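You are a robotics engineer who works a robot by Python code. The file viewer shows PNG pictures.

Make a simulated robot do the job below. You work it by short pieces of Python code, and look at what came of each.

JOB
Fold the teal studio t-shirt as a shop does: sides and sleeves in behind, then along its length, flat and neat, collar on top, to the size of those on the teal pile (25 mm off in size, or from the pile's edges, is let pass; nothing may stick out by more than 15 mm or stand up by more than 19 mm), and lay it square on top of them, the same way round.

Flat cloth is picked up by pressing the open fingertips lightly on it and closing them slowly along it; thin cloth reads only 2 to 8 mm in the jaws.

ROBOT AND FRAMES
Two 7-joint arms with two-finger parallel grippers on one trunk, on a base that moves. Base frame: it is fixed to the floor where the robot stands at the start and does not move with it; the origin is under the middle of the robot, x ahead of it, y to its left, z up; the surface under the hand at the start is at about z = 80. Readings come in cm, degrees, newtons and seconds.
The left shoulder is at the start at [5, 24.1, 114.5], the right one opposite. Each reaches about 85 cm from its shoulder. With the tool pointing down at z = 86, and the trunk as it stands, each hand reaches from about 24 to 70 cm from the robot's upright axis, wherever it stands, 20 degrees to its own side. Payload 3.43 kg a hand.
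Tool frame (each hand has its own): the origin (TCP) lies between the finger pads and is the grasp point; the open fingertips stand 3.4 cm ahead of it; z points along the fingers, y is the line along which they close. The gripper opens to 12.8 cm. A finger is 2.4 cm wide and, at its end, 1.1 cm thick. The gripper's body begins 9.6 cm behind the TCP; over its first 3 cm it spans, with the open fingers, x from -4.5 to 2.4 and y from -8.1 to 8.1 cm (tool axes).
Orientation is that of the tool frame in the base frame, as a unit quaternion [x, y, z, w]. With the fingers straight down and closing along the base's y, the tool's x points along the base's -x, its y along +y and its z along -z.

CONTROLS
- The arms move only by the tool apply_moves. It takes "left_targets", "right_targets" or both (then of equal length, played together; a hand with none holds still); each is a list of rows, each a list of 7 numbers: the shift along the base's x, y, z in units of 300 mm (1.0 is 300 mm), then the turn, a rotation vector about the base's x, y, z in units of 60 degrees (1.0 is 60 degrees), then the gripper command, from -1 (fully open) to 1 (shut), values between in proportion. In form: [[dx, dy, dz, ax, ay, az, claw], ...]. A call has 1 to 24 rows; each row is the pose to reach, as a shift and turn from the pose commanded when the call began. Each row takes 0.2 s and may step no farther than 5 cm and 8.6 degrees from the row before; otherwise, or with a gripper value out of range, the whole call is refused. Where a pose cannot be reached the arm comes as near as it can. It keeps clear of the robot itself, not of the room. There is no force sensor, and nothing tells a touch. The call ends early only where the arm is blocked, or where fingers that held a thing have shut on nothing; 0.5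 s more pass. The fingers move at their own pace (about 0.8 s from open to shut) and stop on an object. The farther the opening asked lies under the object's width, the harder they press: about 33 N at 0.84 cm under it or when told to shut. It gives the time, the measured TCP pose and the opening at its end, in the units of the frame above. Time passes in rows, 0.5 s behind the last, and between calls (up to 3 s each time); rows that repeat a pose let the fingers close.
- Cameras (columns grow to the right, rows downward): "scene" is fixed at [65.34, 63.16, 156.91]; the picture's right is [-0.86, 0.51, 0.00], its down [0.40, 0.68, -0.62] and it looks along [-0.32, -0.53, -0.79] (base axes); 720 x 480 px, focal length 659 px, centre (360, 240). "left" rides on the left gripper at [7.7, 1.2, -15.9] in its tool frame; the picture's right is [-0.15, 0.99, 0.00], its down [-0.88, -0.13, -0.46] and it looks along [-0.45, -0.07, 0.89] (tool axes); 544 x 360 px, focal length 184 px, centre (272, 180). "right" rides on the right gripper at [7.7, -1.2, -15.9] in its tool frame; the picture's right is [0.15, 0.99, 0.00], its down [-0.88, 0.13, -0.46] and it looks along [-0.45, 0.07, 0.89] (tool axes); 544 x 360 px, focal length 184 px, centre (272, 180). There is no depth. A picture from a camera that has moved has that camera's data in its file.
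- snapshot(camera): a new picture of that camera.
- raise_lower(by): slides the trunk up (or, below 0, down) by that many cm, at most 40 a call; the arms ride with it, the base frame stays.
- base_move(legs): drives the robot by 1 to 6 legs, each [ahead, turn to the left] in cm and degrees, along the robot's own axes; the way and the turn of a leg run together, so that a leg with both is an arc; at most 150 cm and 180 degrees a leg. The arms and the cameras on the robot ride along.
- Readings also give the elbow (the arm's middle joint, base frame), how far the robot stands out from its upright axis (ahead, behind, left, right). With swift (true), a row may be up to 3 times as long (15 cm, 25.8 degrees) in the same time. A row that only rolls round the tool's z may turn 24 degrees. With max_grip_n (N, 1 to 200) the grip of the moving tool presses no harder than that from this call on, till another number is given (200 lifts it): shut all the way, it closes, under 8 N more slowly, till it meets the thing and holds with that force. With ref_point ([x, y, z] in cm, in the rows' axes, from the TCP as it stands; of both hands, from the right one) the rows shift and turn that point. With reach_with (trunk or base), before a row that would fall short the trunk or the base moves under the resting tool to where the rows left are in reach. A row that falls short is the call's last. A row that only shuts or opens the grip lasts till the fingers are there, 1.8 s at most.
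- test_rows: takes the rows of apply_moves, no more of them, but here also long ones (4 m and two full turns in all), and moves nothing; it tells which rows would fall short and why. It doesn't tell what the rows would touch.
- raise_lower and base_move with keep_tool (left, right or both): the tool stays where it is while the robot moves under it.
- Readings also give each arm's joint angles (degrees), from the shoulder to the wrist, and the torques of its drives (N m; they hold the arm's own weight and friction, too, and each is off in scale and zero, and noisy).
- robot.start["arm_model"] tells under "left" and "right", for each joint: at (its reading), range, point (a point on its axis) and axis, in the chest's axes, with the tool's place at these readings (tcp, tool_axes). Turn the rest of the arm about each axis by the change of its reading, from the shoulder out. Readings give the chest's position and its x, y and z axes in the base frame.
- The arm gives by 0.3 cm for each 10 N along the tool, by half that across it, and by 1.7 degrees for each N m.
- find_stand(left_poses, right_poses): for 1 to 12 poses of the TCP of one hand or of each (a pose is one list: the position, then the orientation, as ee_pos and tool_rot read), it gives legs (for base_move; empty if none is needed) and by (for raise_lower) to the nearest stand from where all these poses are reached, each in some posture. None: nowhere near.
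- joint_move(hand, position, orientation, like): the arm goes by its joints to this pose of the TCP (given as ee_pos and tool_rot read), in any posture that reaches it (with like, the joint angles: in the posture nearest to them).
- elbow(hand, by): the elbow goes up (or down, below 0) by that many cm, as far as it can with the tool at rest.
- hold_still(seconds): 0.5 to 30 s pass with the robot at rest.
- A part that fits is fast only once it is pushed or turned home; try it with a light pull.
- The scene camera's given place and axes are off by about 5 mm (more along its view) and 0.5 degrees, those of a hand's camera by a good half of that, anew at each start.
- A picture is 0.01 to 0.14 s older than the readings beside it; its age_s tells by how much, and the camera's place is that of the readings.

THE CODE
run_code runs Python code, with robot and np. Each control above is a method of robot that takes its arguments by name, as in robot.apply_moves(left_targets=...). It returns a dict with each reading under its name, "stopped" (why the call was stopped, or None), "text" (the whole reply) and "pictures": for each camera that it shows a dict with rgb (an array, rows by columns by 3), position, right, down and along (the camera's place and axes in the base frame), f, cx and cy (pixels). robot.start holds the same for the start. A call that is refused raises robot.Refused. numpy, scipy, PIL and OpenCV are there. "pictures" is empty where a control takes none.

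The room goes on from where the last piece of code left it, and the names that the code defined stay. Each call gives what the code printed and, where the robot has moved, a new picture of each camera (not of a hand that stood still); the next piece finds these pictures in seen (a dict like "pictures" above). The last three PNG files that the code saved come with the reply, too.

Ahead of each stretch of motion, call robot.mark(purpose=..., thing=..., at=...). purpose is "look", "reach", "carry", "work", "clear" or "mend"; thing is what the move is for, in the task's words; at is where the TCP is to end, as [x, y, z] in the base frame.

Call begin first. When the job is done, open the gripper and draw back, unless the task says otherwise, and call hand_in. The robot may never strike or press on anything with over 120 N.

Request:
begin()

```text
The code runs in /workdir/runs/start0.
t: 0.0
left_ee_pos: [35.89, 42.25, 108.26]
left_tool_rot: [-0.001, 1.0, 0.0, 0.001]
left_width: 12.8
left_joint angles: [-1.1, 118.2, 13.4, 106.4, 120.3, -92.4, 20.8]
left_joint torques: [6.05, 9.56, 5.07, -3.09, 0.02, 0.03, -0.03]
left_elbow: [7.2, 51.2, 129.5]
right_ee_pos: [44.04, 0.4, 110.3]
right_tool_rot: [0.0, 1.0, 0.0, 0.001]
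right_width: 12.8
right_joint angles: [119.0, 8.8, -93.6, 77.8, 117.8, -96.8, 69.8]
right_joint torques: [17.99, 2.11, 4.32, -2.32, 0.53, 0.05, -0.03]
right_elbow: [32.1, -26.9, 129.4]
trunk travel left (down, up): [-31.7, 8.5]
robot x, y, heading: [-0.18, -0.07, 0.2]
stands out: [48.0, 28.0, 58.0, 33.0]
chest position: [-0.0, 0.0, 114.53]
chest axes: [[1.0, 0.0, 0.0], [0.0, 1.0, 0.0], [0.0, 0.0, 1.0]]
at 0 s; pictures: scene, right, left
```

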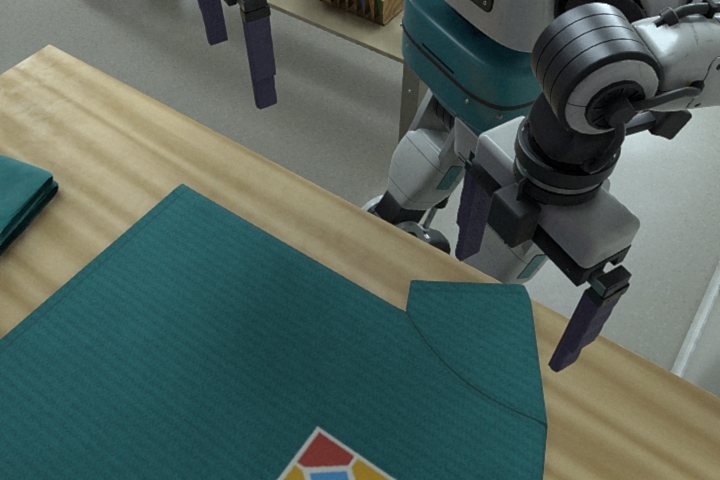

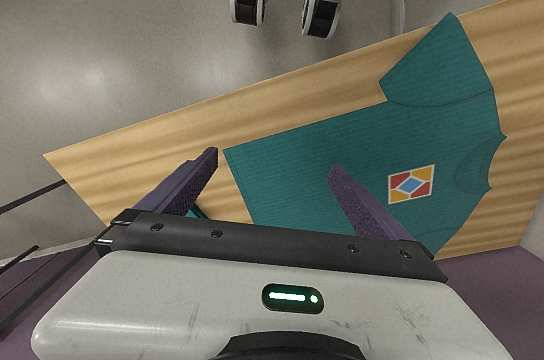

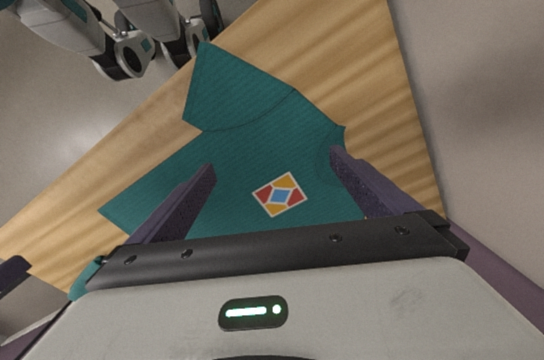

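```python
import numpy as np, cv2
from PIL import Image
S=robot.start
print(S.keys())
for k,p in S['pictures'].items():
    print(k,{a:(np.round(b,3).tolist() if a!='rgb' else b.shape) for a,b in p.items()})
print(S['arm_model'])
def ray(p,u,v):
    d=np.array(p['along'])+(u-p['cx'])/p['f']*np.array(p['right'])+(v-p['cy'])/p['f']*np.array(p['down'])
    return np.array(p['position'],float),d
def onz(p,u,v,z=80):
    o,d=ray(p,u,v); t=(z-o[2])/d[2]; return o+t*d
def proj(p,X):
    X=np.asarray(X,float)-np.array(p['position'])
    a=X@np.array(p['along'])
    return np.stack([p['cx']+p['f']*(X@np.array(p['right']))/a,p['cy']+p['f']*(X@np.array(p['down']))/a],-1),a
def topdown(p,z=80,xr=(10,110),yr=(-70,80),s=6,grid=True):
    # picture: up = +x, left = +y
    xs=np.arange(xr[1],xr[0],-1/s); ys=np.arange(yr[1],yr[0],-1/s)
    Y,X=np.meshgrid(ys,xs)
    P=np.stack([X,Y,np.full_like(X,z)],-1)
    uv,a=proj(p,P)
    uv[a<=0]=-10
    im=cv2.remap(np.ascontiguousarray(p['rgb']),uv[...,0].astype(np.float32),uv[...,1].astype(np.float32),cv2.INTER_CUBIC)
    if grid:
        for x in range(int(np.ceil(xr[0]/10)*10),int(xr[1])+1,10):
            r=int(round((xr[1]-x)*s)); im[r:r+1,::3]=(255,255,0); cv2.putText(im,str(x),(2,r-2),0,0.4,(255,255,255),1)
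        for y in range(int(np.ceil(yr[0]/10)*10),int(yr[1])+1,10):
            c=int(round((yr[1]-y)*s)); im[::3,c:c+1]=(255,255,0); cv2.putText(im,str(y),(c+2,12),0,0.4,(255,255,255),1)
    return im
for k,p in S['pictures'].items():
    Image.fromarray(topdown(p)).save(f'td_{k}.png')
```

```text
dict_keys(['stopped', 'text', 't', 'left_ee_pos', 'left_tool_rot', 'left_width', 'left_joint angles', 'left_joint torques', 'left_elbow', 'right_ee_pos', 'right_tool_rot', 'right_width', 'right_joint angles', 'right_joint torques', 'right_elbow', 'trunk travel left (down, up)', 'robot x, y, heading', 'stands out', 'chest position', 'chest axes', 'pictures', 'arm_model'])
scene {'position': [65.34, 63.16, 156.91], 'right': [-0.859, 0.512, 0.0], 'down': [0.403, 0.677, -0.616], 'along': [-0.315, -0.529, -0.788], 'f': 659.4, 'cx': 360.0, 'cy': 240.0, 'age_s': 0.089, 'rgb': (480, 720, 3)}
right {'position': [36.38, -0.73, 126.12], 'right': [-0.147, 0.989, 0.0], 'down': [0.88, 0.131, 0.456], 'along': [0.451, 0.067, -0.89], 'f': 184.2, 'cx': 272.0, 'cy': 180.0, 'age_s': 0.023, 'rgb': (360, 544, 3)}
left {'position': [28.2, 43.44, 124.2], 'right': [0.144, 0.99, -0.001], 'down': [0.88, -0.128, 0.457], 'along': [0.452, -0.066, -0.89], 'f': 184.2, 'cx': 272.0, 'cy': 180.0, 'age_s': 0.038, 'rgb': (360, 544, 3)}
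{'left': {'at': [-1.14, 118.19, 13.36, 106.36, 120.35, -92.41, 20.78], 'range': [[-66.0, 170.0], [-23.0, 147.0], [-147.0, 147.0], [2.0, 144.0], [-164.0, 164.0], [-115.0, 115.0], [-172.0, 172.0]], 'point': [[5.0, 17.68, 0.0], [5.0, 24.12, 0.0], [5.09, 32.31, 4.39], [7.24, 51.22, 15.01], [16.78, 49.46, 16.44], [35.85, 42.26, 17.33], [35.86, 42.26, 11.83]], 'axis': [[0.0, -1.0, 0.0], [0.9998, 0.0, -0.0198], [-0.0094, -0.8814, -0.4723], [0.214, 0.4596, -0.862], [-0.9346, 0.353, -0.0438], [-0.3534, -0.9355, -0.0004], [-0.0018, 0.0003, 1.0]], 'slides': [False, False, False, False, False, False, False], 'tcp': [35.89, 42.25, -6.27], 'tool_axes': [[-1.0, -0.0014, -0.0018], [-0.0014, 1.0, -0.0003], [0.0018, -0.0003, -1.0]]}, 'right': {'at': [118.99, 8.76, -93.65, 77.83, 117.85, -96.76, 69.84], 'range': [[-66.0, 170.0], [-23.0, 147.0], [-147.0, 147.0], [2.0, 144.0], [-164.0, 164.0], [-115.0, 115.0], [-172.0, 172.0]], 'point': [[5.0, -17.67, 0.0], [5.0, -24.11, 0.0], [13.04, -25.53, 4.45], [32.13, -26.86, 14.88], [37.04, -18.63, 16.95], [44.02, 0.38, 19.37], [44.03, 0.39, 13.87]], 'axis': [[0.0, -1.0, 0.0], [0.4846, 0.0, -0.8747], [0.8645, -0.1523, 0.479], [-0.4752, 0.0629, 0.8776], [0.3424, 0.932, 0.1186], [0.9386, -0.3449, 0.0006], [0.0009, 0.0006, -1.0]], 'slides': [False, False, False, False, False, False, False], 'tcp': [44.04, 0.4, -4.23], 'tool_axes': [[-1.0, 0.0003, -0.0009], [0.0003, 1.0, 0.0006], [0.0009, 0.0006, -1.0]]}}
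at 0 s; pictures: td_scene.png, td_right.png, td_left.png
```

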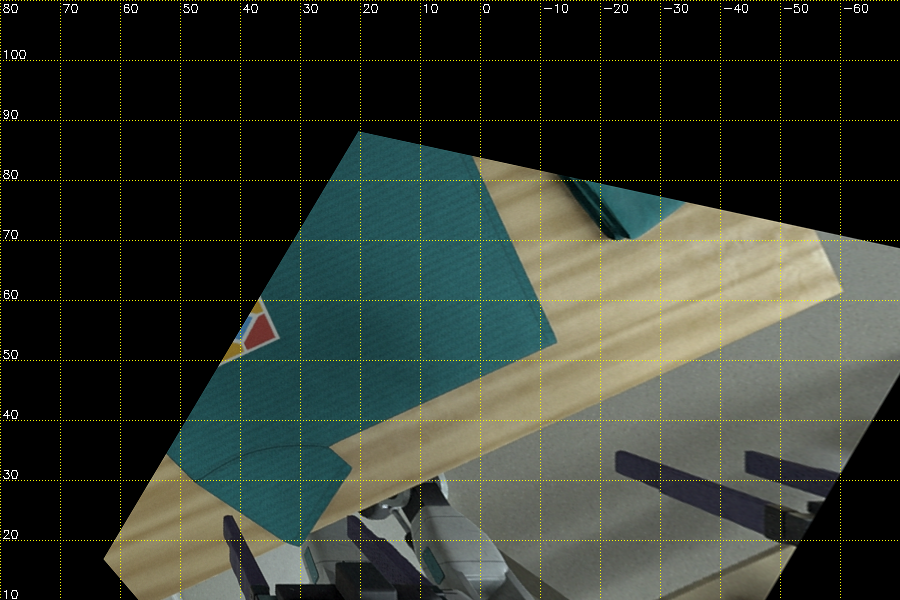

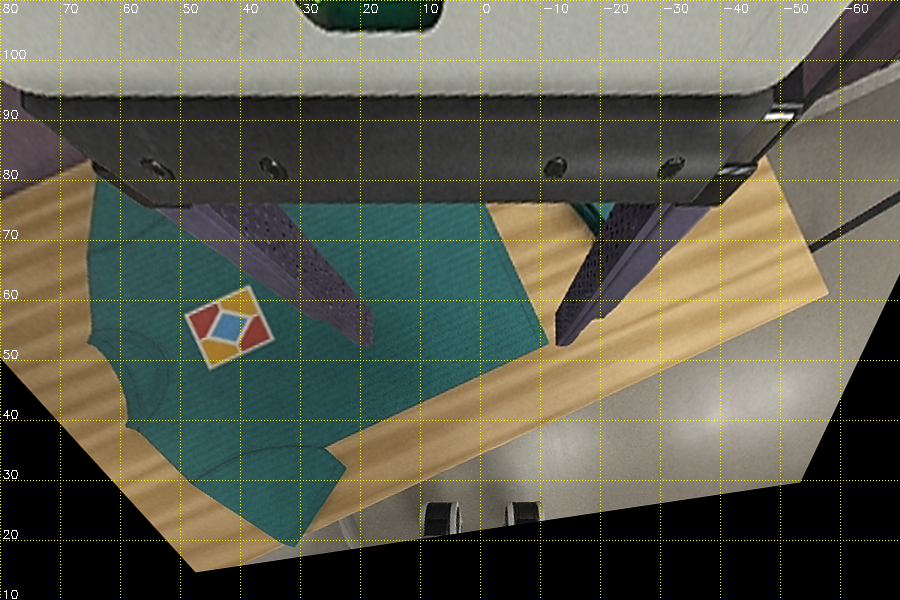

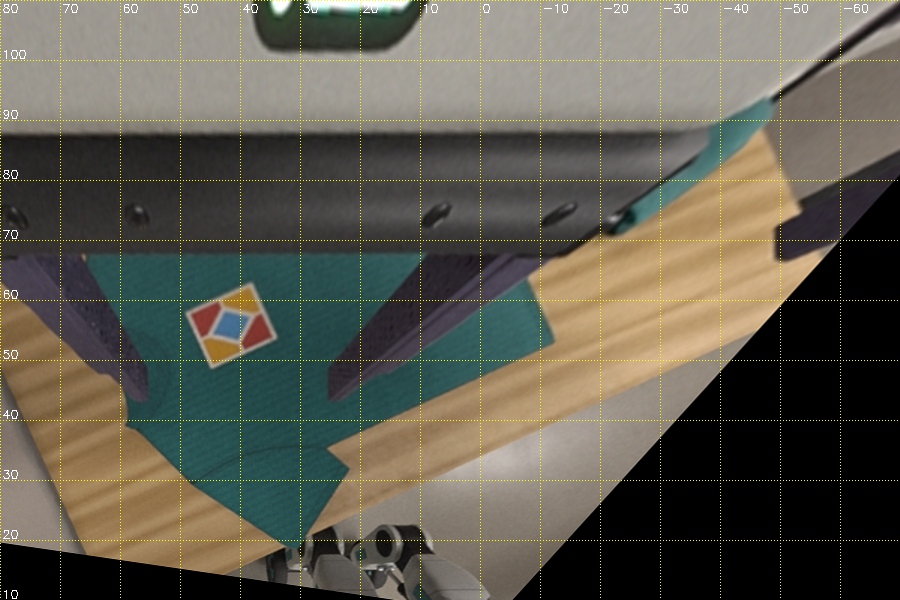

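```python
P=S['pictures']
Image.fromarray(P['right']['rgb']).resize((544*3,360*3),Image.LANCZOS).save('a.png')
Image.fromarray(P['left']['rgb']).resize((544*3,360*3),Image.LANCZOS).save('b.png')
Image.fromarray(P['scene']['rgb']).resize((720*2,480*2),Image.LANCZOS).save('c.png')
print(S['text'])
```

```text
t: 0.0
left_ee_pos: [35.89, 42.25, 108.26]
left_tool_rot: [-0.001, 1.0, 0.0, 0.001]
left_width: 12.8
left_joint angles: [-1.1, 118.2, 13.4, 106.4, 120.3, -92.4, 20.8]
left_joint torques: [6.05, 9.56, 5.07, -3.09, 0.02, 0.03, -0.03]
left_elbow: [7.2, 51.2, 129.5]
right_ee_pos: [44.04, 0.4, 110.3]
right_tool_rot: [0.0, 1.0, 0.0, 0.001]
right_width: 12.8
right_joint angles: [119.0, 8.8, -93.6, 77.8, 117.8, -96.8, 69.8]
right_joint torques: [17.99, 2.11, 4.32, -2.32, 0.53, 0.05, -0.03]
right_elbow: [32.1, -26.9, 129.4]
trunk travel left (down, up): [-31.7, 8.5]
robot x, y, heading: [-0.18, -0.07, 0.2]
stands out: [48.0, 28.0, 58.0, 33.0]
chest position: [-0.0, 0.0, 114.53]
chest axes: [[1.0, 0.0, 0.0], [0.0, 1.0, 0.0], [0.0, 0.0, 1.0]]
at 0 s; pictures: a.png, b.png, c.png
```

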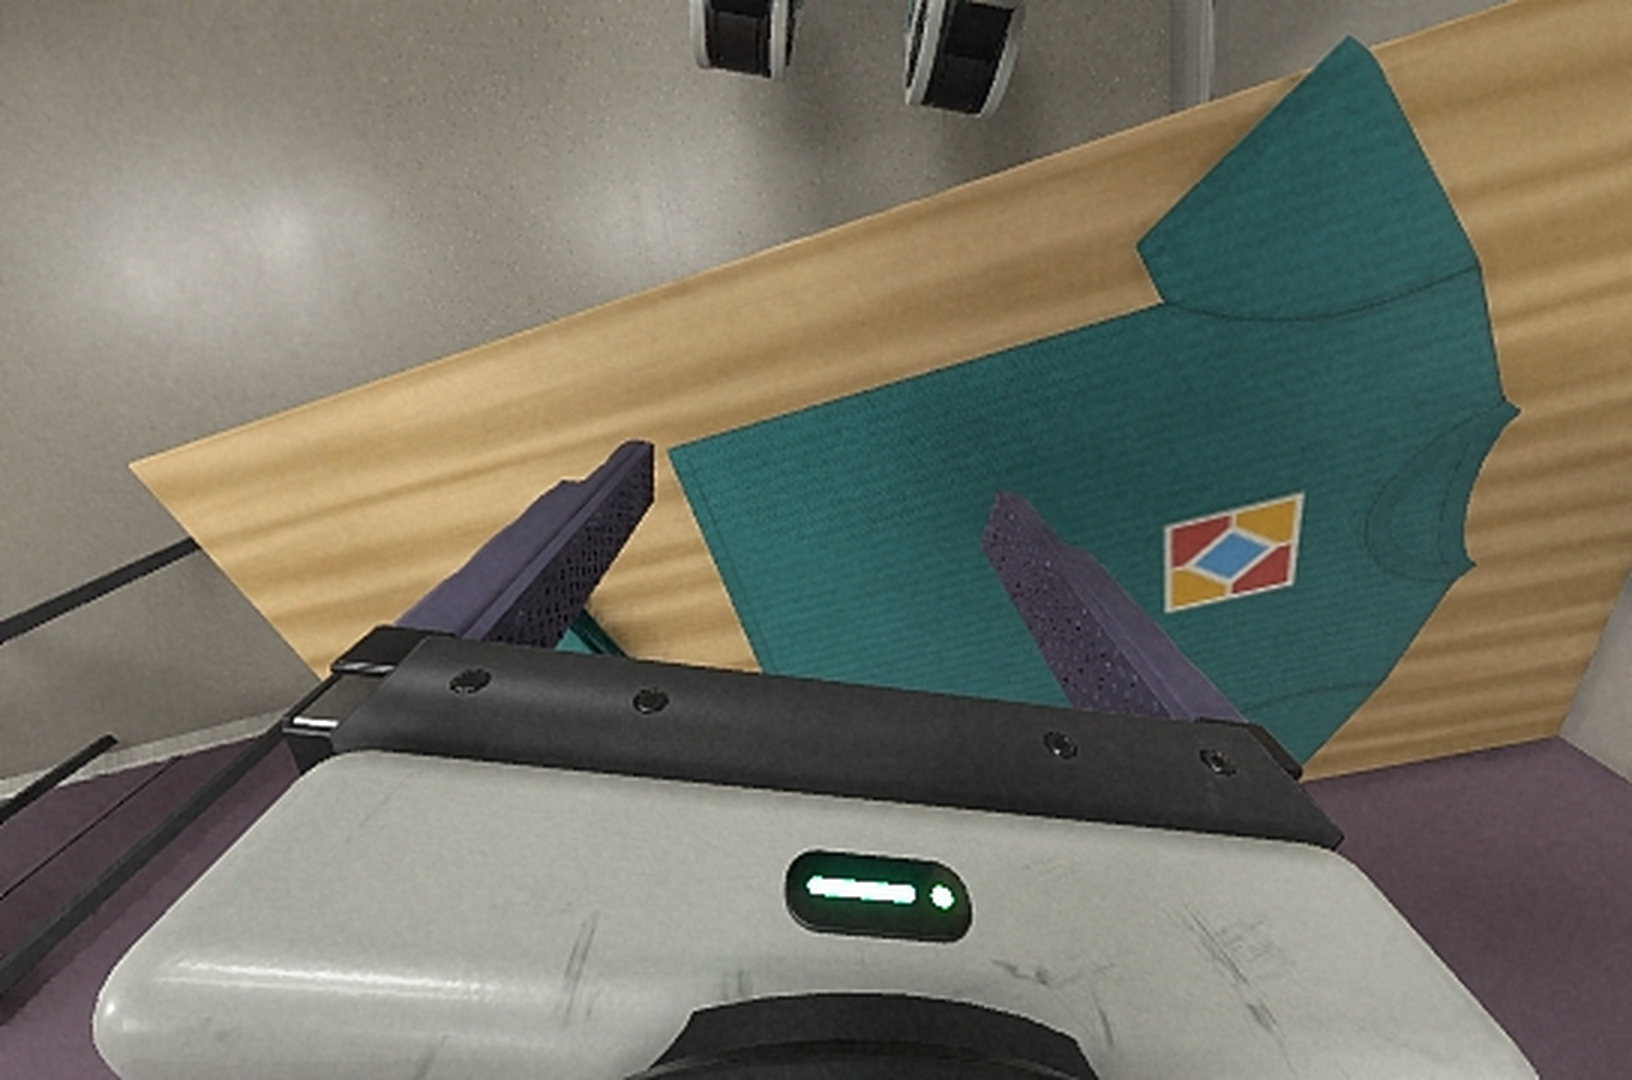

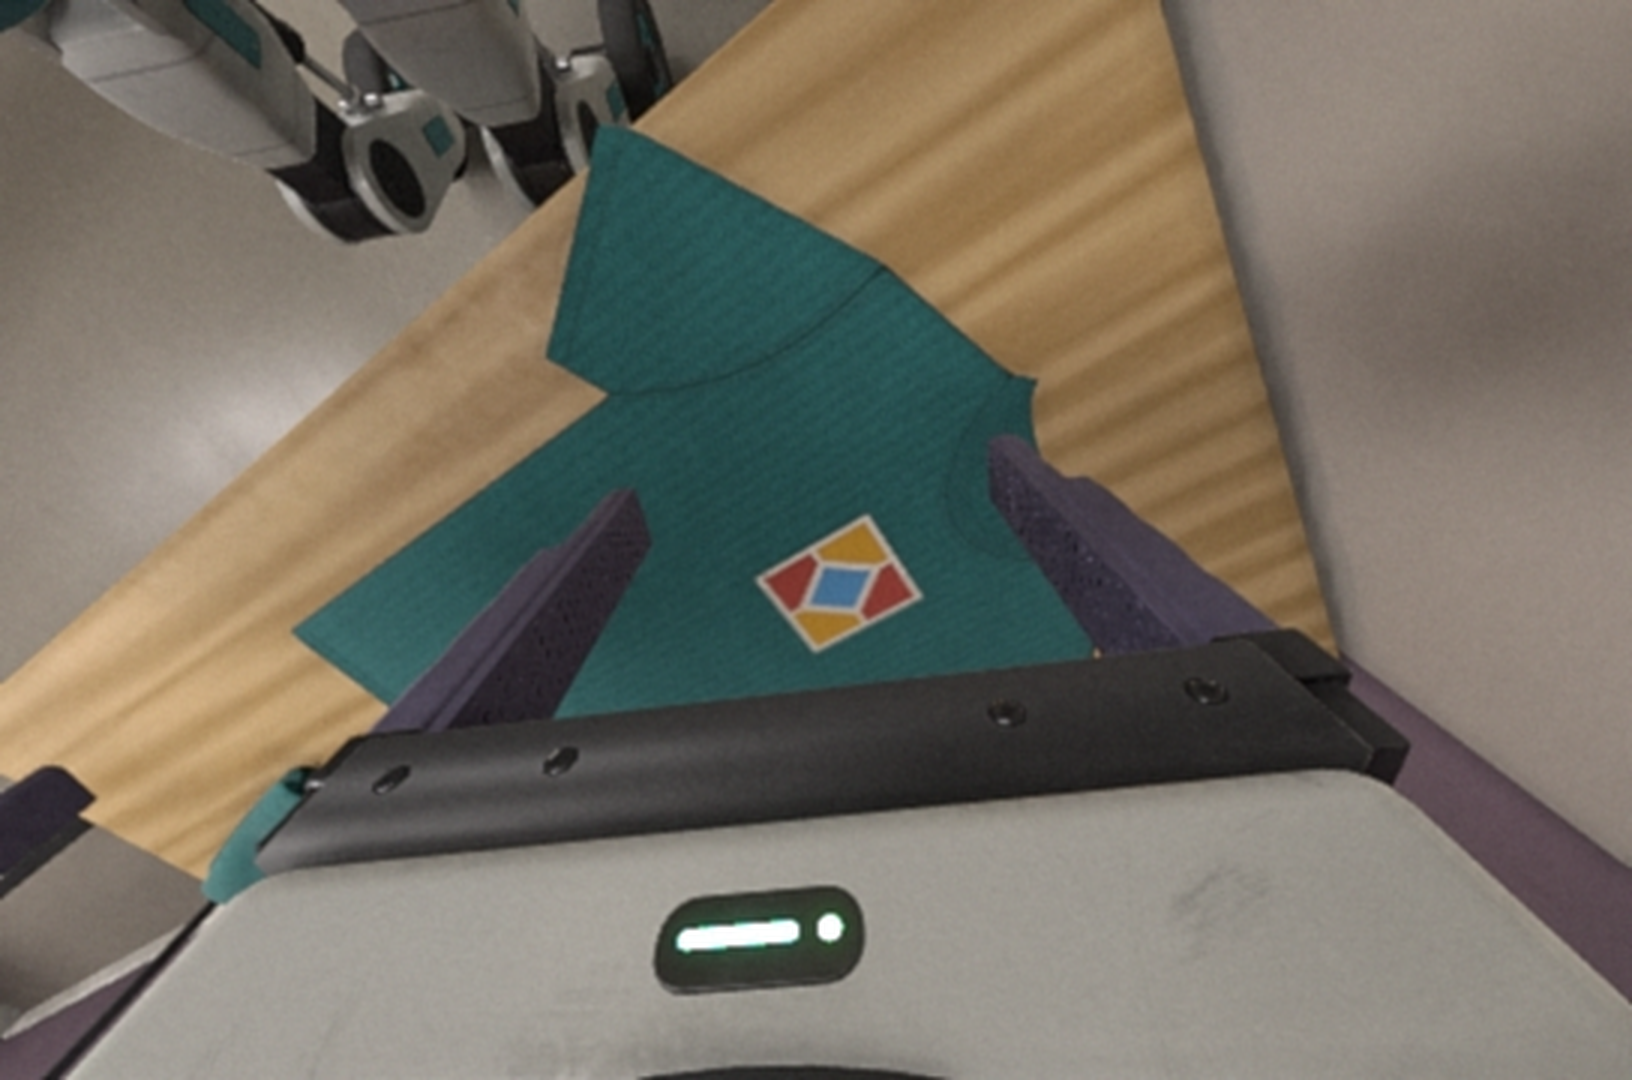

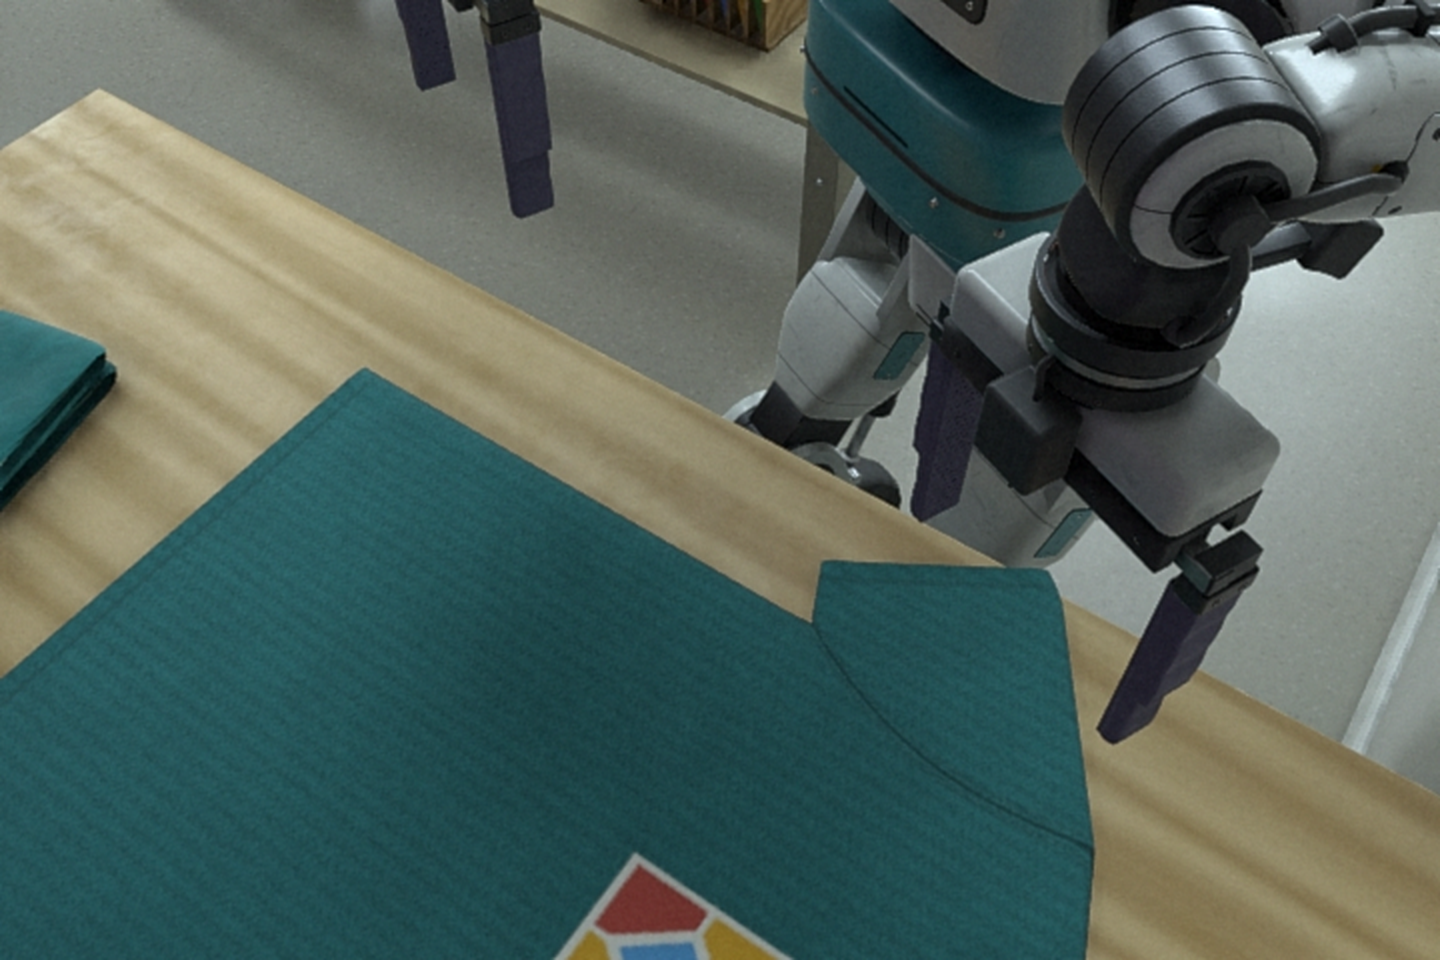

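```python
sc,R,L=P['scene'],P['right'],P['left']
# table near edge
a=onz(sc,99/2,90/2); b=onz(sc,1440/2,800/2); print('edge',a,b,np.degrees(np.arctan2(a[0]-b[0],b[1]-a[1])))
a2=onz(R,131/3,465/3); b2=onz(R,1510/3,0); print('edge R',a2,b2,np.degrees(np.arctan2(a2[0]-b2[0],b2[1]-a2[1])))
TH=np.radians(24.8); N=np.array([np.cos(TH),np.sin(TH),0]); T=np.array([-np.sin(TH),np.cos(TH),0])
def nt(X): X=np.asarray(X); return np.round([X@N,X@T,X[2]],1)
print(nt(a),nt(b),nt(a2),nt(b2))
print('skirt scene',nt(onz(sc,1338/2,748/2,0)),nt(onz(sc,1438/2,520/2,0)))
print('skirt R',nt(onz(R,1172/3,100/3,0)),nt(onz(R,1172/3,0,0)))
print('table left',nt(onz(L,1163/3,0)),nt(onz(L,1338/3,652/3)),nt(onz(R,1558/3,735/3)))
print('table far',nt(onz(R,1310/3,778/3)))
print('far wall skirt',nt(onz(R,130/3,745/3,0)),nt(onz(R,280/3,708/3,0)))
for nm,uv in dict(hem=(364,368),armpit=(812,622),sl1=(822,561),sl2=(1048,570),sh=(1094,850),logo=(636,853)).items(): print(nm,nt(onz(sc,uv[0]/2,uv[1]/2)))
for nm,uv in dict(hem=(668,449),armpit=(1163,303),sl1=(1137,245),sl2=(1350,36),sh=(1480,265),neck1=(1521,410),neck2=(1476,565),shf=(1378,684),l1=(1164,524),l2=(1305,491),l3=(1297,587),l4=(1166,614)).items(): print('R',nm,nt(onz(R,uv[0]/3,uv[1]/3)))
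for nm,uv in dict(hem=(292,631),armpit=(608,394),sl1=(546,357),sl2=(600,124),sh=(884,265),neck1=(1036,379),l1=(755,579),l2=(868,514),l3=(923,596),l4=(816,654)).items(): print('L',nm,nt(onz(L,uv[0]/3,uv[1]/3)))
```

```text
edge [ 61.5177376  -60.00617688  80.        ] [ 9.01971527 56.17309138 80.        ] 24.3168227086479
edge R [ 61.25356063 -57.72745285  80.        ] [15.84560988 40.08576449 80.        ] 24.902200890301152
[ 30.7 -80.3  80. ] [31.7 47.2 80. ] [ 31.4 -78.1  80. ] [31.2 29.7 80. ]
skirt scene [-24.3  52.1   0. ] [-69.   52.3   0. ]
skirt R [26.5 53.5  0. ] [12.3 53.5  0. ]
table left [43.7 52.4 80. ] [101.9  52.2  80. ] [103.4  51.9  80. ]
table far [103.   25.4  80. ]
far wall skirt [ 103.5 -262.9    0. ] [ 103.9 -206.3    0. ]
hem [ 42.9 -33.7  80. ]
armpit [42.8  8.1 80. ]
sl1 [38.1  6.  80. ]
sl2 [29.8 19.5 80. ]
sh [46.9 30.8 80. ]
logo [62.8  8.  80. ]
R hem [ 43.3 -32.4  80. ]
R armpit [43.2  8.8 80. ]
R sl1 [38.6  7.  80. ]
R sl2 [30.3 20.4 80. ]
R sh [47.2 31.6 80. ]
R neck1 [60.3 37.5 80. ]
R neck2 [75.8 37.5 80. ]
R shf [89.3 30.9 80. ]
R l1 [62.8  8.8 80. ]
R l2 [63.  20.9 80. ]
R l3 [73.6 21.2 80. ]
R l4 [73.3  8.9 80. ]
L hem [ 43.2 -33.4  80. ]
L armpit [42.9  8.5 80. ]
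L sl1 [38.2  6.4 80. ]
L sl2 [29.8 20.  80. ]
L sh [46.9 31.4 80. ]
L neck1 [60.3 37.3 80. ]
L l1 [63.1  8.2 80. ]
L l2 [63.2 20.4 80. ]
L l3 [73.4 20.5 80. ]
L l4 [73.6  8.2 80. ]
at 0 s; pictures: none, as the robot has not moved
```

```python
from scipy.spatial.transform import Rotation as Rot, Slerp
AM=S['arm_model']
def fk(hand,q):
    m=AM[hand]; Rr=np.eye(3); pp=np.zeros(3); pts=[]
    for i in range(7):
        ax=np.array(m['axis'][i]); pt=np.array(m['point'][i])
        pts.append(Rr@pt+pp)
        Ri=Rot.from_rotvec(ax/np.linalg.norm(ax)*np.radians(q[i]-m['at'][i])).as_matrix()
        pp=Rr@(pt-Ri@pt)+pp; Rr=Rr@Ri
    return np.array(pts),Rr@np.array(m['tcp'])+pp,Rr@np.array(m['tool_axes']).T
pts,tcp,Rt=fk('left',AM['left']['at']); print(pts,tcp)
print('upper',np.linalg.norm(pts[3]-pts[1]),'fore',np.linalg.norm(pts[5]-pts[3]))
r=robot.test_rows(left_targets=[[12/30,-8/30,0,0,0,0,-1]])
print(r)
r=robot.test_rows(left_targets=[[12/30,-8/30,0,0,0,-1.5,-1]])
print(r)
r=robot.test_rows(left_targets=[[40/30,-8/30,0,0,0,-1.5,-1]])
print(r)
```

```text
[[ 5.   17.68  0.  ]
 [ 5.   24.12  0.  ]
 [ 5.09 32.31  4.39]
 [ 7.24 51.22 15.01]
 [16.78 49.46 16.44]
 [35.85 42.26 17.33]
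 [35.86 42.26 11.83]] [35.89 42.25 -6.27]
upper 31.060066001217702 fore 30.069853674402875
{'stopped': None, 'text': 'every row is in reach', 'every row is in reach': '', 'pictures': {}}
{'stopped': None, 'text': 'every row is in reach', 'every row is in reach': '', 'pictures': {}}
{'stopped': None, 'text': 'left hand would fall short: row 1 (row 1: joint 1, 2 at its end (1 is at the shoulder); short by 17.1 cm and 38.0 degrees; no clear posture reaches the last pose from here; it does with the base 20.0 cm ahead and 0.0 to the left; with reach_with the robot looks for a place from which the rows are in reach)', 'left hand would fall short': 'row 1 (row 1: joint 1, 2 at its end (1 is at the shoulder); short by 17.1 cm and 38.0 degrees; no clear posture reaches the last pose from here; it does with the base 20.0 cm ahead and 0.0 to the left; with reach_with the robot looks for a place from which the rows are in reach)', 'pictures': {}}
at 0 s; pictures: scene
```

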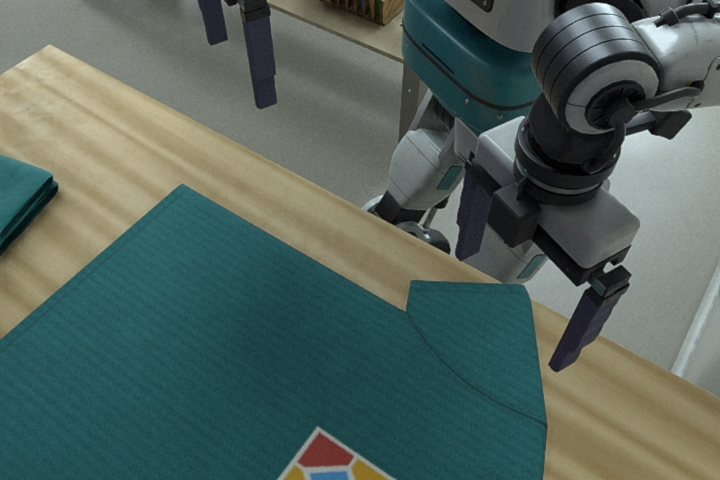

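```python
def ony(p,u,v,y):
    o,d=ray(p,u,v); t=(y-o[1])/d[1]; return o+t*d
def tri(obs):
    A=np.zeros((3,3)); b=np.zeros(3)
    for p,u,v in obs:
        o,d=ray(p,u,v); d=d/np.linalg.norm(d); M=np.eye(3)-np.outer(d,d); A+=M; b+=M@o
    X=np.linalg.solve(A,b)
    return X,[np.round(proj(p,X)[0]-[u,v],1) for p,u,v in obs]
print('slot',ony(sc,876/2,117/2,0))
print('belt',ony(sc,880/2,132/2,0), 'bottom',ony(sc,890/2,200/2,0),'top',ony(sc,895/2,60/2,0))
print('wheel',onz(R,740/3,75/3,8),onz(R,955/3,112/3,8))
print('teal patch left leg',tri([(sc,1063/2,535/2),(L,237/3,35/3)]),tri([(sc,898/2,357/2),(L,237/3,35/3)]))
print(robot.find_stand(left_poses=[[*(55*N+32*T+[0,0,84]),*Rot.from_euler('z',24.8,degrees=True).__mul__(Rot.from_quat([0,1,0,0])).as_quat()]]))
im=sc['rgb'].copy()
for z in (60,70,80,90,100):
    for x in (10,15,20):
        uv,_=proj(sc,[[x,-15,z],[x,0,z],[x,15,z]])
        cv2.polylines(im,[uv.astype(np.int32)],False,{10:(255,0,0),15:(0,255,0),20:(0,0,255)}[x],1)
        cv2.circle(im,tuple(uv[1].astype(int)),2,(255,255,0),-1)
Image.fromarray(im[0:320,330:650]).resize((960,960),Image.LANCZOS).save('a.png')
```

```text
slot [14.40230237  0.         97.24501737]
belt [13.86621268  0.         95.70431554] bottom [12.06305802  0.         88.48537001] top [ 13.26620573   0.         101.6592745 ]
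wheel [ 11.33962265 -17.33109531   8.        ] [10.88709919 19.66656583  8.        ]
teal patch left leg (array([ 25.93887359,  34.89856128, 105.00080418]), [array([ 15.6, -57. ]), array([95.9, 61.2])]) (array([ 3.15211184, -5.89626103, 59.64226812]), [array([0.7, 2.3]), array([-2.4, -0.4])])
{'stopped': None, 'text': 'legs: []\nby: 0.0', 'legs': [], 'by': 0.0, 'pictures': {}}
at 0 s; pictures: scene, a.png
```

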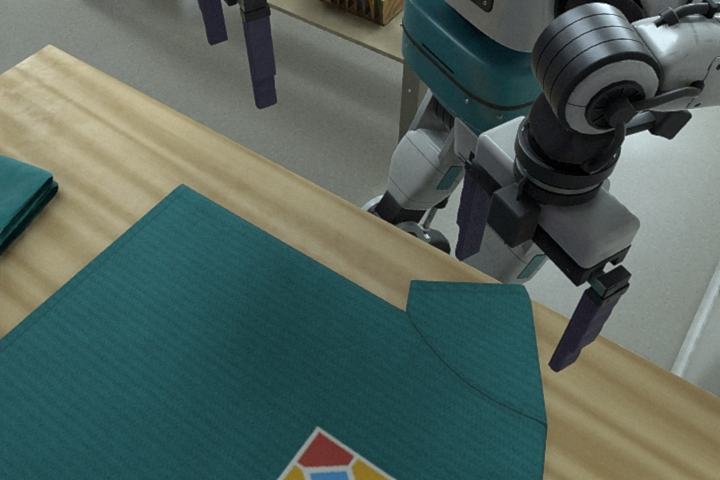

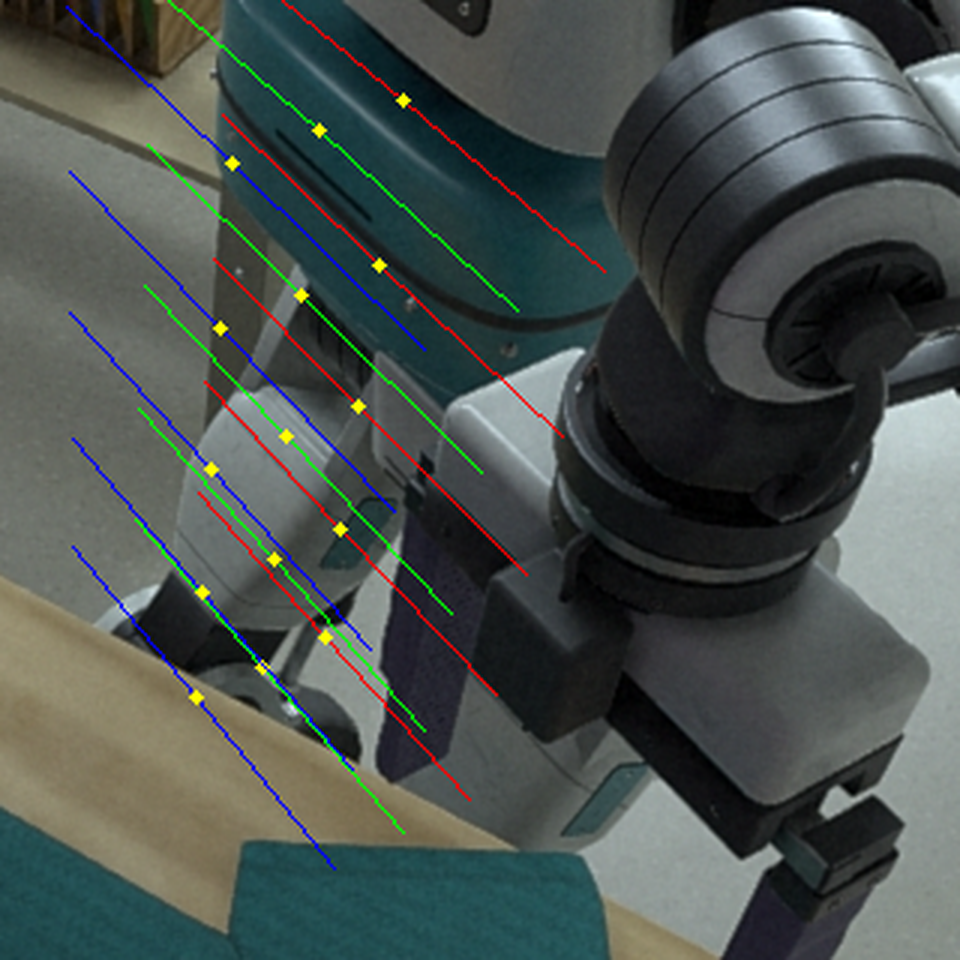

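```python
def show(r):
    for k in ['stopped','t','robot x, y, heading','stands out','chest position']:
        if k in r: print(k,r[k])
    for h in ('left','right'):
        print(h,'nt',nt(r[h+'_ee_pos']),'w',r[h+'_width'],'elbow',nt(r[h+'_elbow']),'q',r[h+'_joint angles'])
def W(n,t,z): return n*N+t*T+np.array([0,0,z],float)
robot.mark(purpose='reach',thing='teal studio t-shirt',at=W(52,-8,110).tolist())
r=robot.base_move(legs=[[6,-30],[4,0],[2,54.5]])
show(r); ST=r
print(nt([*r['robot x, y, heading'][:2],0]))
```

```text
stopped None
t 5.0
robot x, y, heading [10.96, -3.5, 24.8]
stands out [49.0, 28.0, 58.0, 33.0]
chest position [11.15, -3.68, 114.53]
left nt [ 44.4  34.3 108.3] w 12.8 elbow [ 15.7  43.2 129.5] q [-1.1, 118.2, 13.4, 106.4, 120.3, -92.4, 20.8]
right nt [ 52.6  -7.5 110.3] w 12.8 elbow [ 40.8 -34.8 129.4] q [118.9, 8.7, -93.5, 77.7, 117.7, -96.9, 69.8]
[ 8.5 -7.8  0. ]
at 5 s; pictures: scene, right, left
```

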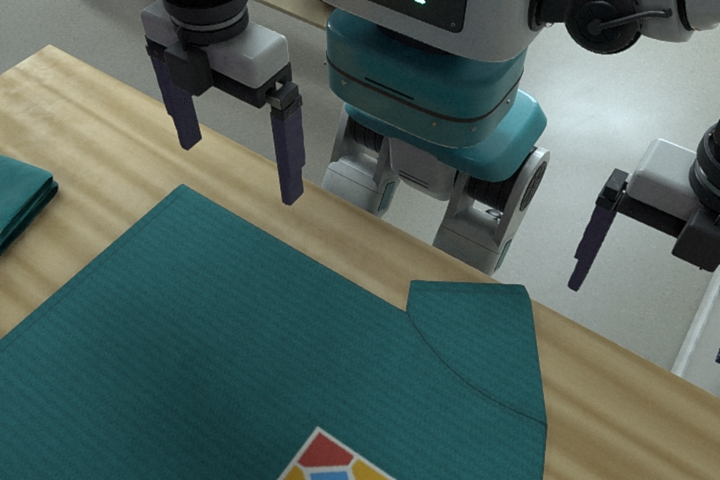

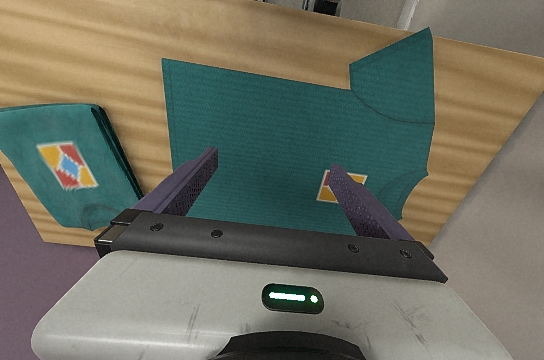

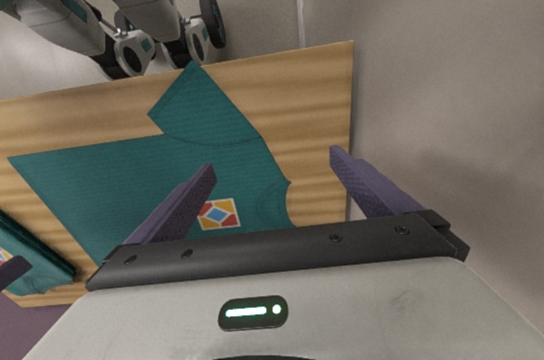

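```python
def td(p,z=80,nr=(25,110),tr=(-85,56),s=7,g=10):
    ns=np.arange(nr[1],nr[0],-1/s); ts=np.arange(tr[1],tr[0],-1/s)
    TT,NN=np.meshgrid(ts,ns)
    Pp=NN[...,None]*N+TT[...,None]*T+np.array([0,0,z])
    uv,a=proj(p,Pp); uv[a<=0]=-10
    im=cv2.remap(np.ascontiguousarray(p['rgb']),uv[...,0].astype(np.float32),uv[...,1].astype(np.float32),cv2.INTER_CUBIC)
    if g:
        for x in range(int(np.ceil(nr[0]/g)*g),int(nr[1])+1,g):
            r=int(round((nr[1]-x)*s)); im[r:r+1,::4]=(255,255,0); cv2.putText(im,str(x),(2,r-2),0,0.45,(255,255,255),1)
        for y in range(int(np.ceil(tr[0]/g)*g),int(tr[1])+1,g):
            c=int(round((tr[1]-y)*s)); im[::4,c:c+1]=(255,255,0); cv2.putText(im,str(y),(c+2,12),0,0.45,(255,255,255),1)
    return im
def save(im,name): Image.fromarray(im).save(name)
def big(p,name,k=3,box=None):
    im=p['rgb'] if box is None else p['rgb'][box[1]:box[3],box[0]:box[2]]
    Image.fromarray(im).resize((im.shape[1]*k,im.shape[0]*k),Image.LANCZOS).save(name)
V1=dict(seen)
big(seen['right'],'a.png',6,(0,80,180,260))
save(td(seen['right'],84,(45,108),(-88,-35),15,5),'b.png')
big(seen['left'],'c.png',6,(0,170,140,320))
```

```text
at 5 s; pictures: a.png, b.png, c.png
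```

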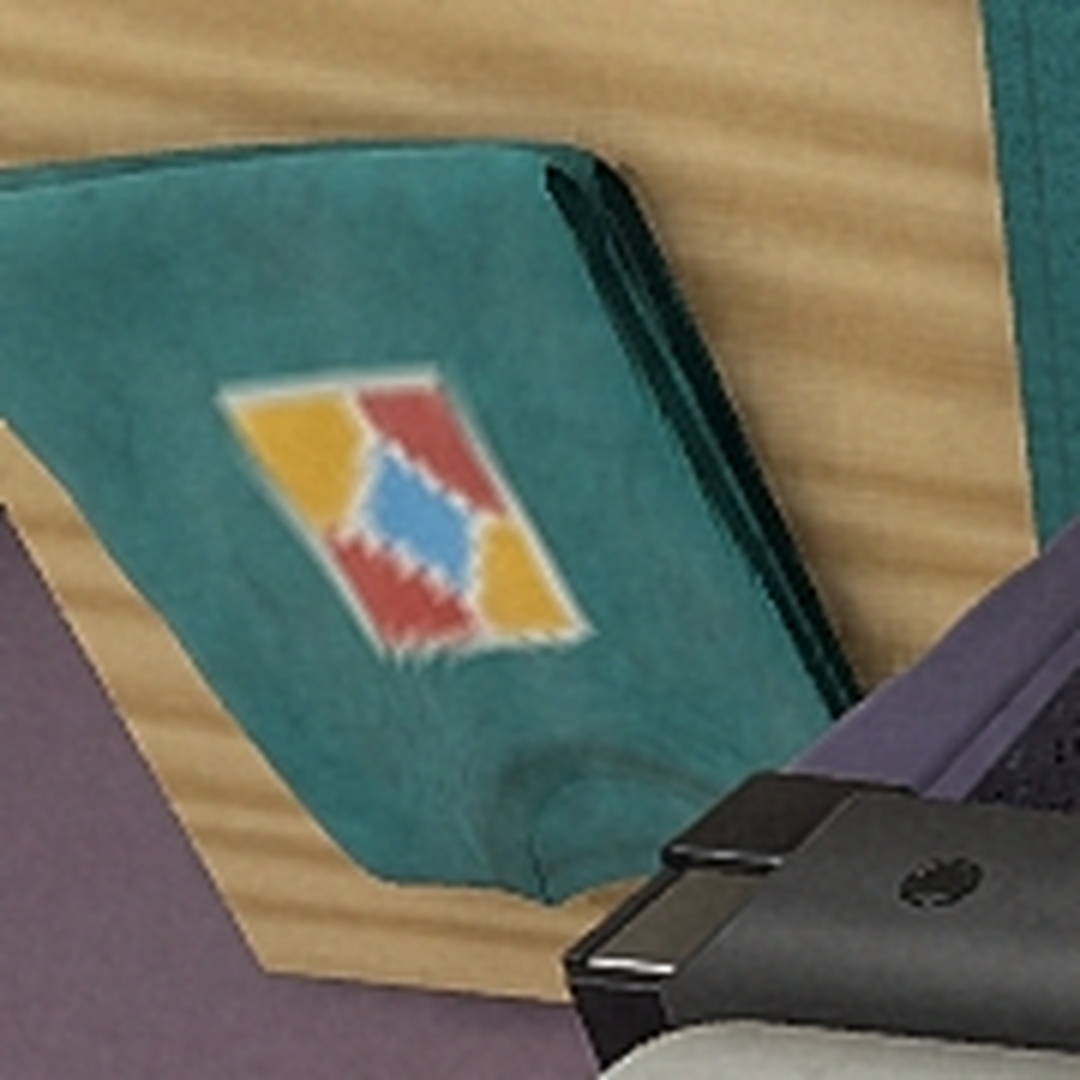

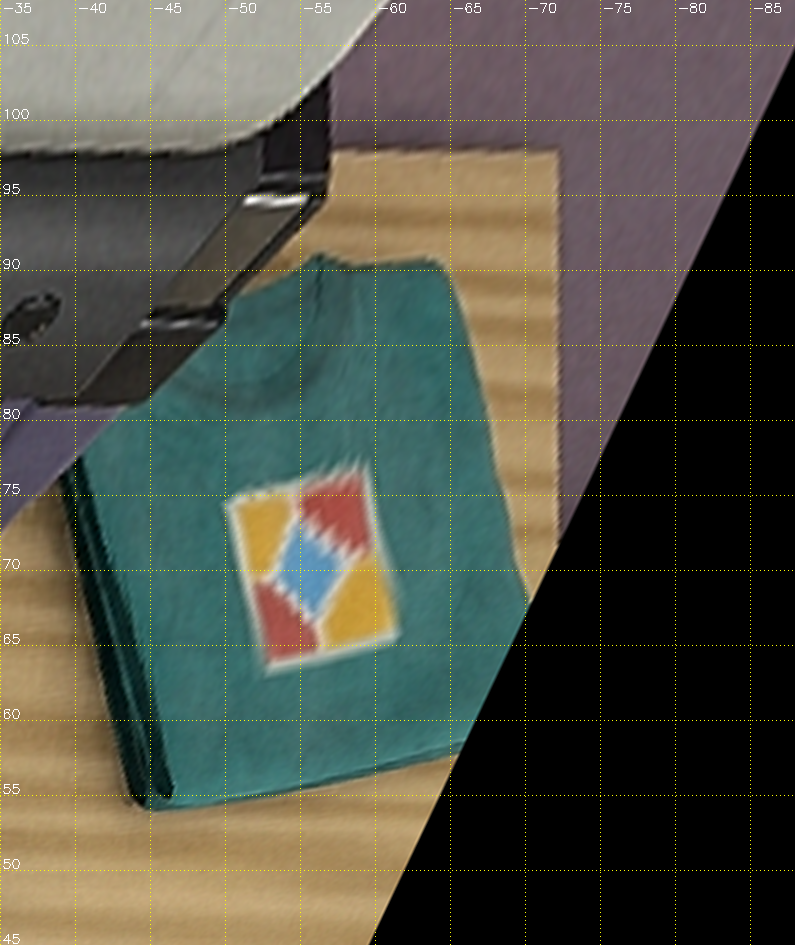

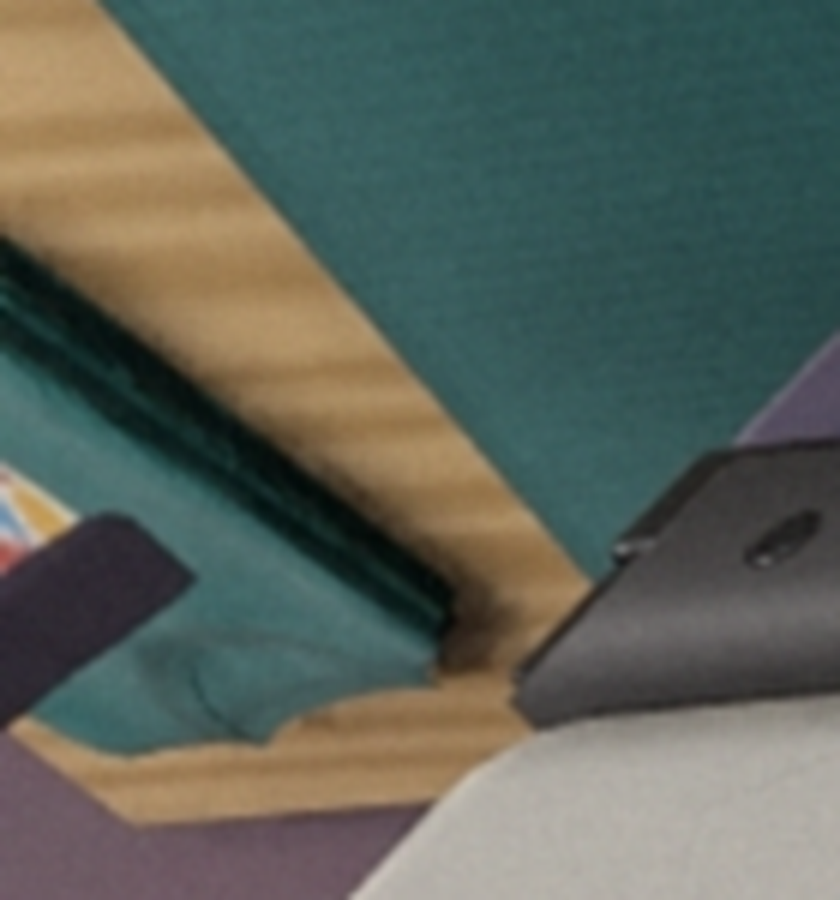

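```python
from scipy.optimize import least_squares
R1,L1=V1['right'],V1['left']
X,e=tri([(sc,103/2,352/2),(R1,548/6,80+168/6)]); print('pile top corner',nt(X),e)
X,e=tri([(sc,116/2,372/2),(R1,600/6,80+155/6)]); print('pile bot corner',nt(X),e)
X,e=tri([(L1,268/6,170+743/6),(R1,555/6,80+905/6)]); print('neck tip',nt(X),e)
X,e=tri([(L1,135/6,170+825/6),(R1,266/6,80+970/6)]); print('table corner',nt(X),e)
R0=np.column_stack([-N,T,[0,0,-1.]])
def ori(yaw,tn=0,tt=0):
    # yaw about z from default; tn: fingers lean toward +n; tt: fingers lean toward +t
    return Rot.from_rotvec(-T*np.radians(tn))*Rot.from_rotvec(N*np.radians(tt))*Rot.from_euler('z',yaw,degrees=True)*Rot.from_matrix(R0)
print(ori(0,30).as_matrix()[:,2]@N, ori(0,0,30).as_matrix()[:,2]@T)
def chest(st):
    return np.array(st['chest position']),np.array(st['chest axes']).T
def iks(hand,pos,rot,st,ntry=60,seed=0,ch=None):
    c,Rc=chest(st) if ch is None else ch
    p=Rc.T@(pos-c); Rg=Rc.T@rot.as_matrix(); rg=np.array(AM[hand]['range']); rs=np.random.RandomState(seed); out=[]
    def f(q):
        pts,tcp,Rt=fk(hand,q); return np.r_[tcp-p,30*Rot.from_matrix(Rt@Rg.T).as_rotvec()]
    for i in range(ntry):
        q0=rs.uniform(rg[:,0]*.9,rg[:,1]*.9)
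        s=least_squares(f,q0,bounds=(rg[:,0]+2,rg[:,1]-2),max_nfev=40)
        if s.cost<0.01: out.append((s.x,nt(c+Rc@fk(hand,s.x)[0][3])))
    return out
for pose in [(W(55,32,98),ori(-90)),(W(55,32,83.4),ori(-90))]:
    o=iks('left',*pose,ST,40); o.sort(key=lambda a:a[1][2])
    print(nt(pose[0]))
    for q,e in o: print(np.round(q),e)
```

```text
pile top corner [ 55.1 -47.   84. ] [array([3.4, 2.6]), array([-3.6,  0.4])]
pile bot corner [ 54.9 -47.1  81.6] [array([3.4, 2.4]), array([-3.3,  0.4])]
neck tip [ 92.3 -57.1  83. ] [array([-0. , -0.1]), array([-0.1,  0.1])]
table corner [101.6 -76.1  81.3] [array([ 0. , -0.2]), array([-0.1,  0.2])]
0.5 0.5
Traceback (most recent call last):
  File "code8", line 26, in <module>
    o=iks('left',*pose,ST,40); o.sort(key=lambda a:a[1][2])
  File "code8", line 22, in iks
    s=least_squares(f,q0,bounds=(rg[:,0]+2,rg[:,1]-2),max_nfev=40)
ValueError: Initial guess is outside of provided bounds
at 5 s; pictures: none, as the robot has not moved
```

```python
def iks(hand,pos,rot,st,ntry=60,seed=0,ch=None):
    c,Rc=chest(st) if ch is None else ch
    p=Rc.T@(pos-c); Rg=Rc.T@rot.as_matrix(); rg=np.array(AM[hand]['range']); rs=np.random.RandomState(seed); out=[]
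    def f(q):
        pts,tcp,Rt=fk(hand,q); return np.r_[tcp-p,30*Rot.from_matrix(Rt@Rg.T).as_rotvec()]
    for i in range(ntry):
        q0=rs.uniform(rg[:,0]+5,rg[:,1]-5)
        s=least_squares(f,q0,bounds=(rg[:,0]+2,rg[:,1]-2),max_nfev=40)
        if s.cost<0.01: out.append((s.x,nt(c+Rc@fk(hand,s.x)[0][3])))
    return out
for pose in [(W(55,32,98),ori(-90)),(W(55,32,83.4),ori(-90))]:
    o=iks('left',*pose,ST,50); o.sort(key=lambda a:a[1][2])
    print(nt(pose[0]))
    for q,e in o: print(np.round(q),e)
```

```text
[55. 32. 98.]
[ 80. -21.  64.  93.  99. 113.  22.] [ 42.9   7.  110.2]
[ 80. -21.  64.  93.  99. 113.  22.] [ 42.9   6.9 110.2]
[ 80. -20.  64.  93.  99. 113.  22.] [ 42.9   7.  110.2]
[  70.   61.  -50.   93.   81. -113.  -64.] [ 29.2  42.6 110.3]
[  80.  -21.   64.   93.  -81. -112. -158.] [ 42.9   6.8 110.4]
[ 81. -21.  65.  93.  98. 112.  22.] [ 42.9   6.8 110.6]
[ 81. -21.  65.  93.  98. 112.  22.] [ 42.9   6.7 110.7]
[ 72.  62. -52.  93. -98. 112. 117.] [ 29.1  42.7 110.7]
[ 77.  63. -59.  93. -95. 109. 117.] [ 28.8  43.1 111.9]
[ 80.  64. -64.  93. -94. 107. 117.] [ 28.5  43.3 112.9]
[ 130.   61. -131.   93.  108.  -84.  -66.] [ 26.9  42.5 124. ]
[-41. 125.  34.  93. 115. -77. -69.] [ 26.9  41.  127.4]
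[-40. 126.  32.  93. 117. -76. -69.] [ 26.9  40.7 128. ]
[ 119.  -21.  116.   93. -117.  -76. -152.] [ 39.9   6.9 128.2]
[-39. 126.  30.  93. 118. -75. -70.] [ 27.   40.5 128.4]
[-37. 128.  27.  93. -60.  73. 109.] [ 27.   39.9 129.2]
[-37. 129.  26.  93. 121. -73. -71.] [ 27.   39.7 129.6]
[ 123.  -19.  121.   93. -121.  -72. -150.] [ 39.3   7.7 129.8]
[-36. 130.  24.  93. 122. -71. -72.] [ 27.1  39.3 130.1]
[ 124.  -18.  122.   93. -123.  -71. -150.] [ 39.1   8.  130.2]
[130. -14. 131.  93.  49.  65.  35.] [ 37.8  10.  132.9]
[-32. 140.  11.  93. -46.  63. 101.] [ 27.8  35.9 133.7]
[-31. 144.   6.  93. 140. -61. -82.] [ 28.2  34.2 135. ]
[-31. 144.   6.  93. -39.  60.  97.] [ 28.3  34.  135.2]
[138.  -5. 145.  93.  31.  57.  46.] [ 35.4  14.8 136.5]
[55.  32.  83.4]
[ 51. -15.  51.  93. 130. 113.  34.] [37.9  9.4 96.5]
[  52.  -15.   52.   93.  -51. -112. -146.] [38.1  9.4 96.7]
[ 52. -16.  53.  93. 128. 111.  33.] [38.2  9.1 97. ]
[ 54. -17.  55.  93. 126. 110.  32.] [38.5  8.7 97.6]
[  38.   53.  -29.   93.   61. -105.  -70.] [ 26.9  40.2 100.2]
[ 61. -21.  65.  93. 117. 104.  28.] [ 39.8   6.8 100.8]
[ 61. -21.  65.  92. 117. 103.  28.] [ 39.9   6.8 101. ]
[ 61. -21.  66.  92. 117. 103.  27.] [ 39.9   6.8 101.1]
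[  40.   55.  -33.   93.   64. -103.  -69.] [ 26.8  40.8 101.2]
[  41.   55.  -34.   93.   64. -102.  -69.] [ 26.8  41.  101.5]
[  43.   57.  -37.   93.   66. -100.  -68.] [ 26.8  41.4 102.4]
[ 46.  59. -43.  93.  69. -98. -67.] [ 26.8  42.  103.7]
[ 47.  60. -45.  93.  70. -97. -67.] [ 26.8  42.1 104.1]
[ 49.  60. -47.  93.  71. -96. -66.] [ 26.9  42.3 104.6]
[  53.   62.  -54.   93. -106.   93.  115.] [ 26.9  42.8 105.9]
[ 58.  63. -61.  93.  76. -90. -65.] [ 27.1  43.1 107.2]
[  99.  -21.  115.   92.  -98.  -68. -158.] [ 43.    6.9 118.2]
[100. -20. 118.  93.  81.  66.  22.] [ 42.9   7.1 119. ]
[ 113.   59. -136.   93.  -78.   64.  116.] [ 29.8  42.1 119.9]
[ 117.   57. -143.   93.  -75.   61.  115.] [ 30.3  41.4 121.3]
[-61. 125.  33.  93. 108. -58. -66.] [ 30.7  40.9 122.3]
[-53. 137.  14.  93. 125. -46. -73.] [ 33.   36.9 126.9]
[118.  -5. 144.  93.  52.  45.  33.] [ 41.7  14.4 127.5]
[-51. 144.   6.  93. 137. -41. -80.] [ 34.4  34.2 128.8]
at 5 s; pictures: none, as the robot has not moved
```

```python
big(L1,'a.png',5,(280,0,544,360))
big(R1,'b.png',6,(380,0,544,300))
big(L,'c.png',6,(400,180,544,330))
```

```text
at 5 s; pictures: a.png, b.png, c.png
```

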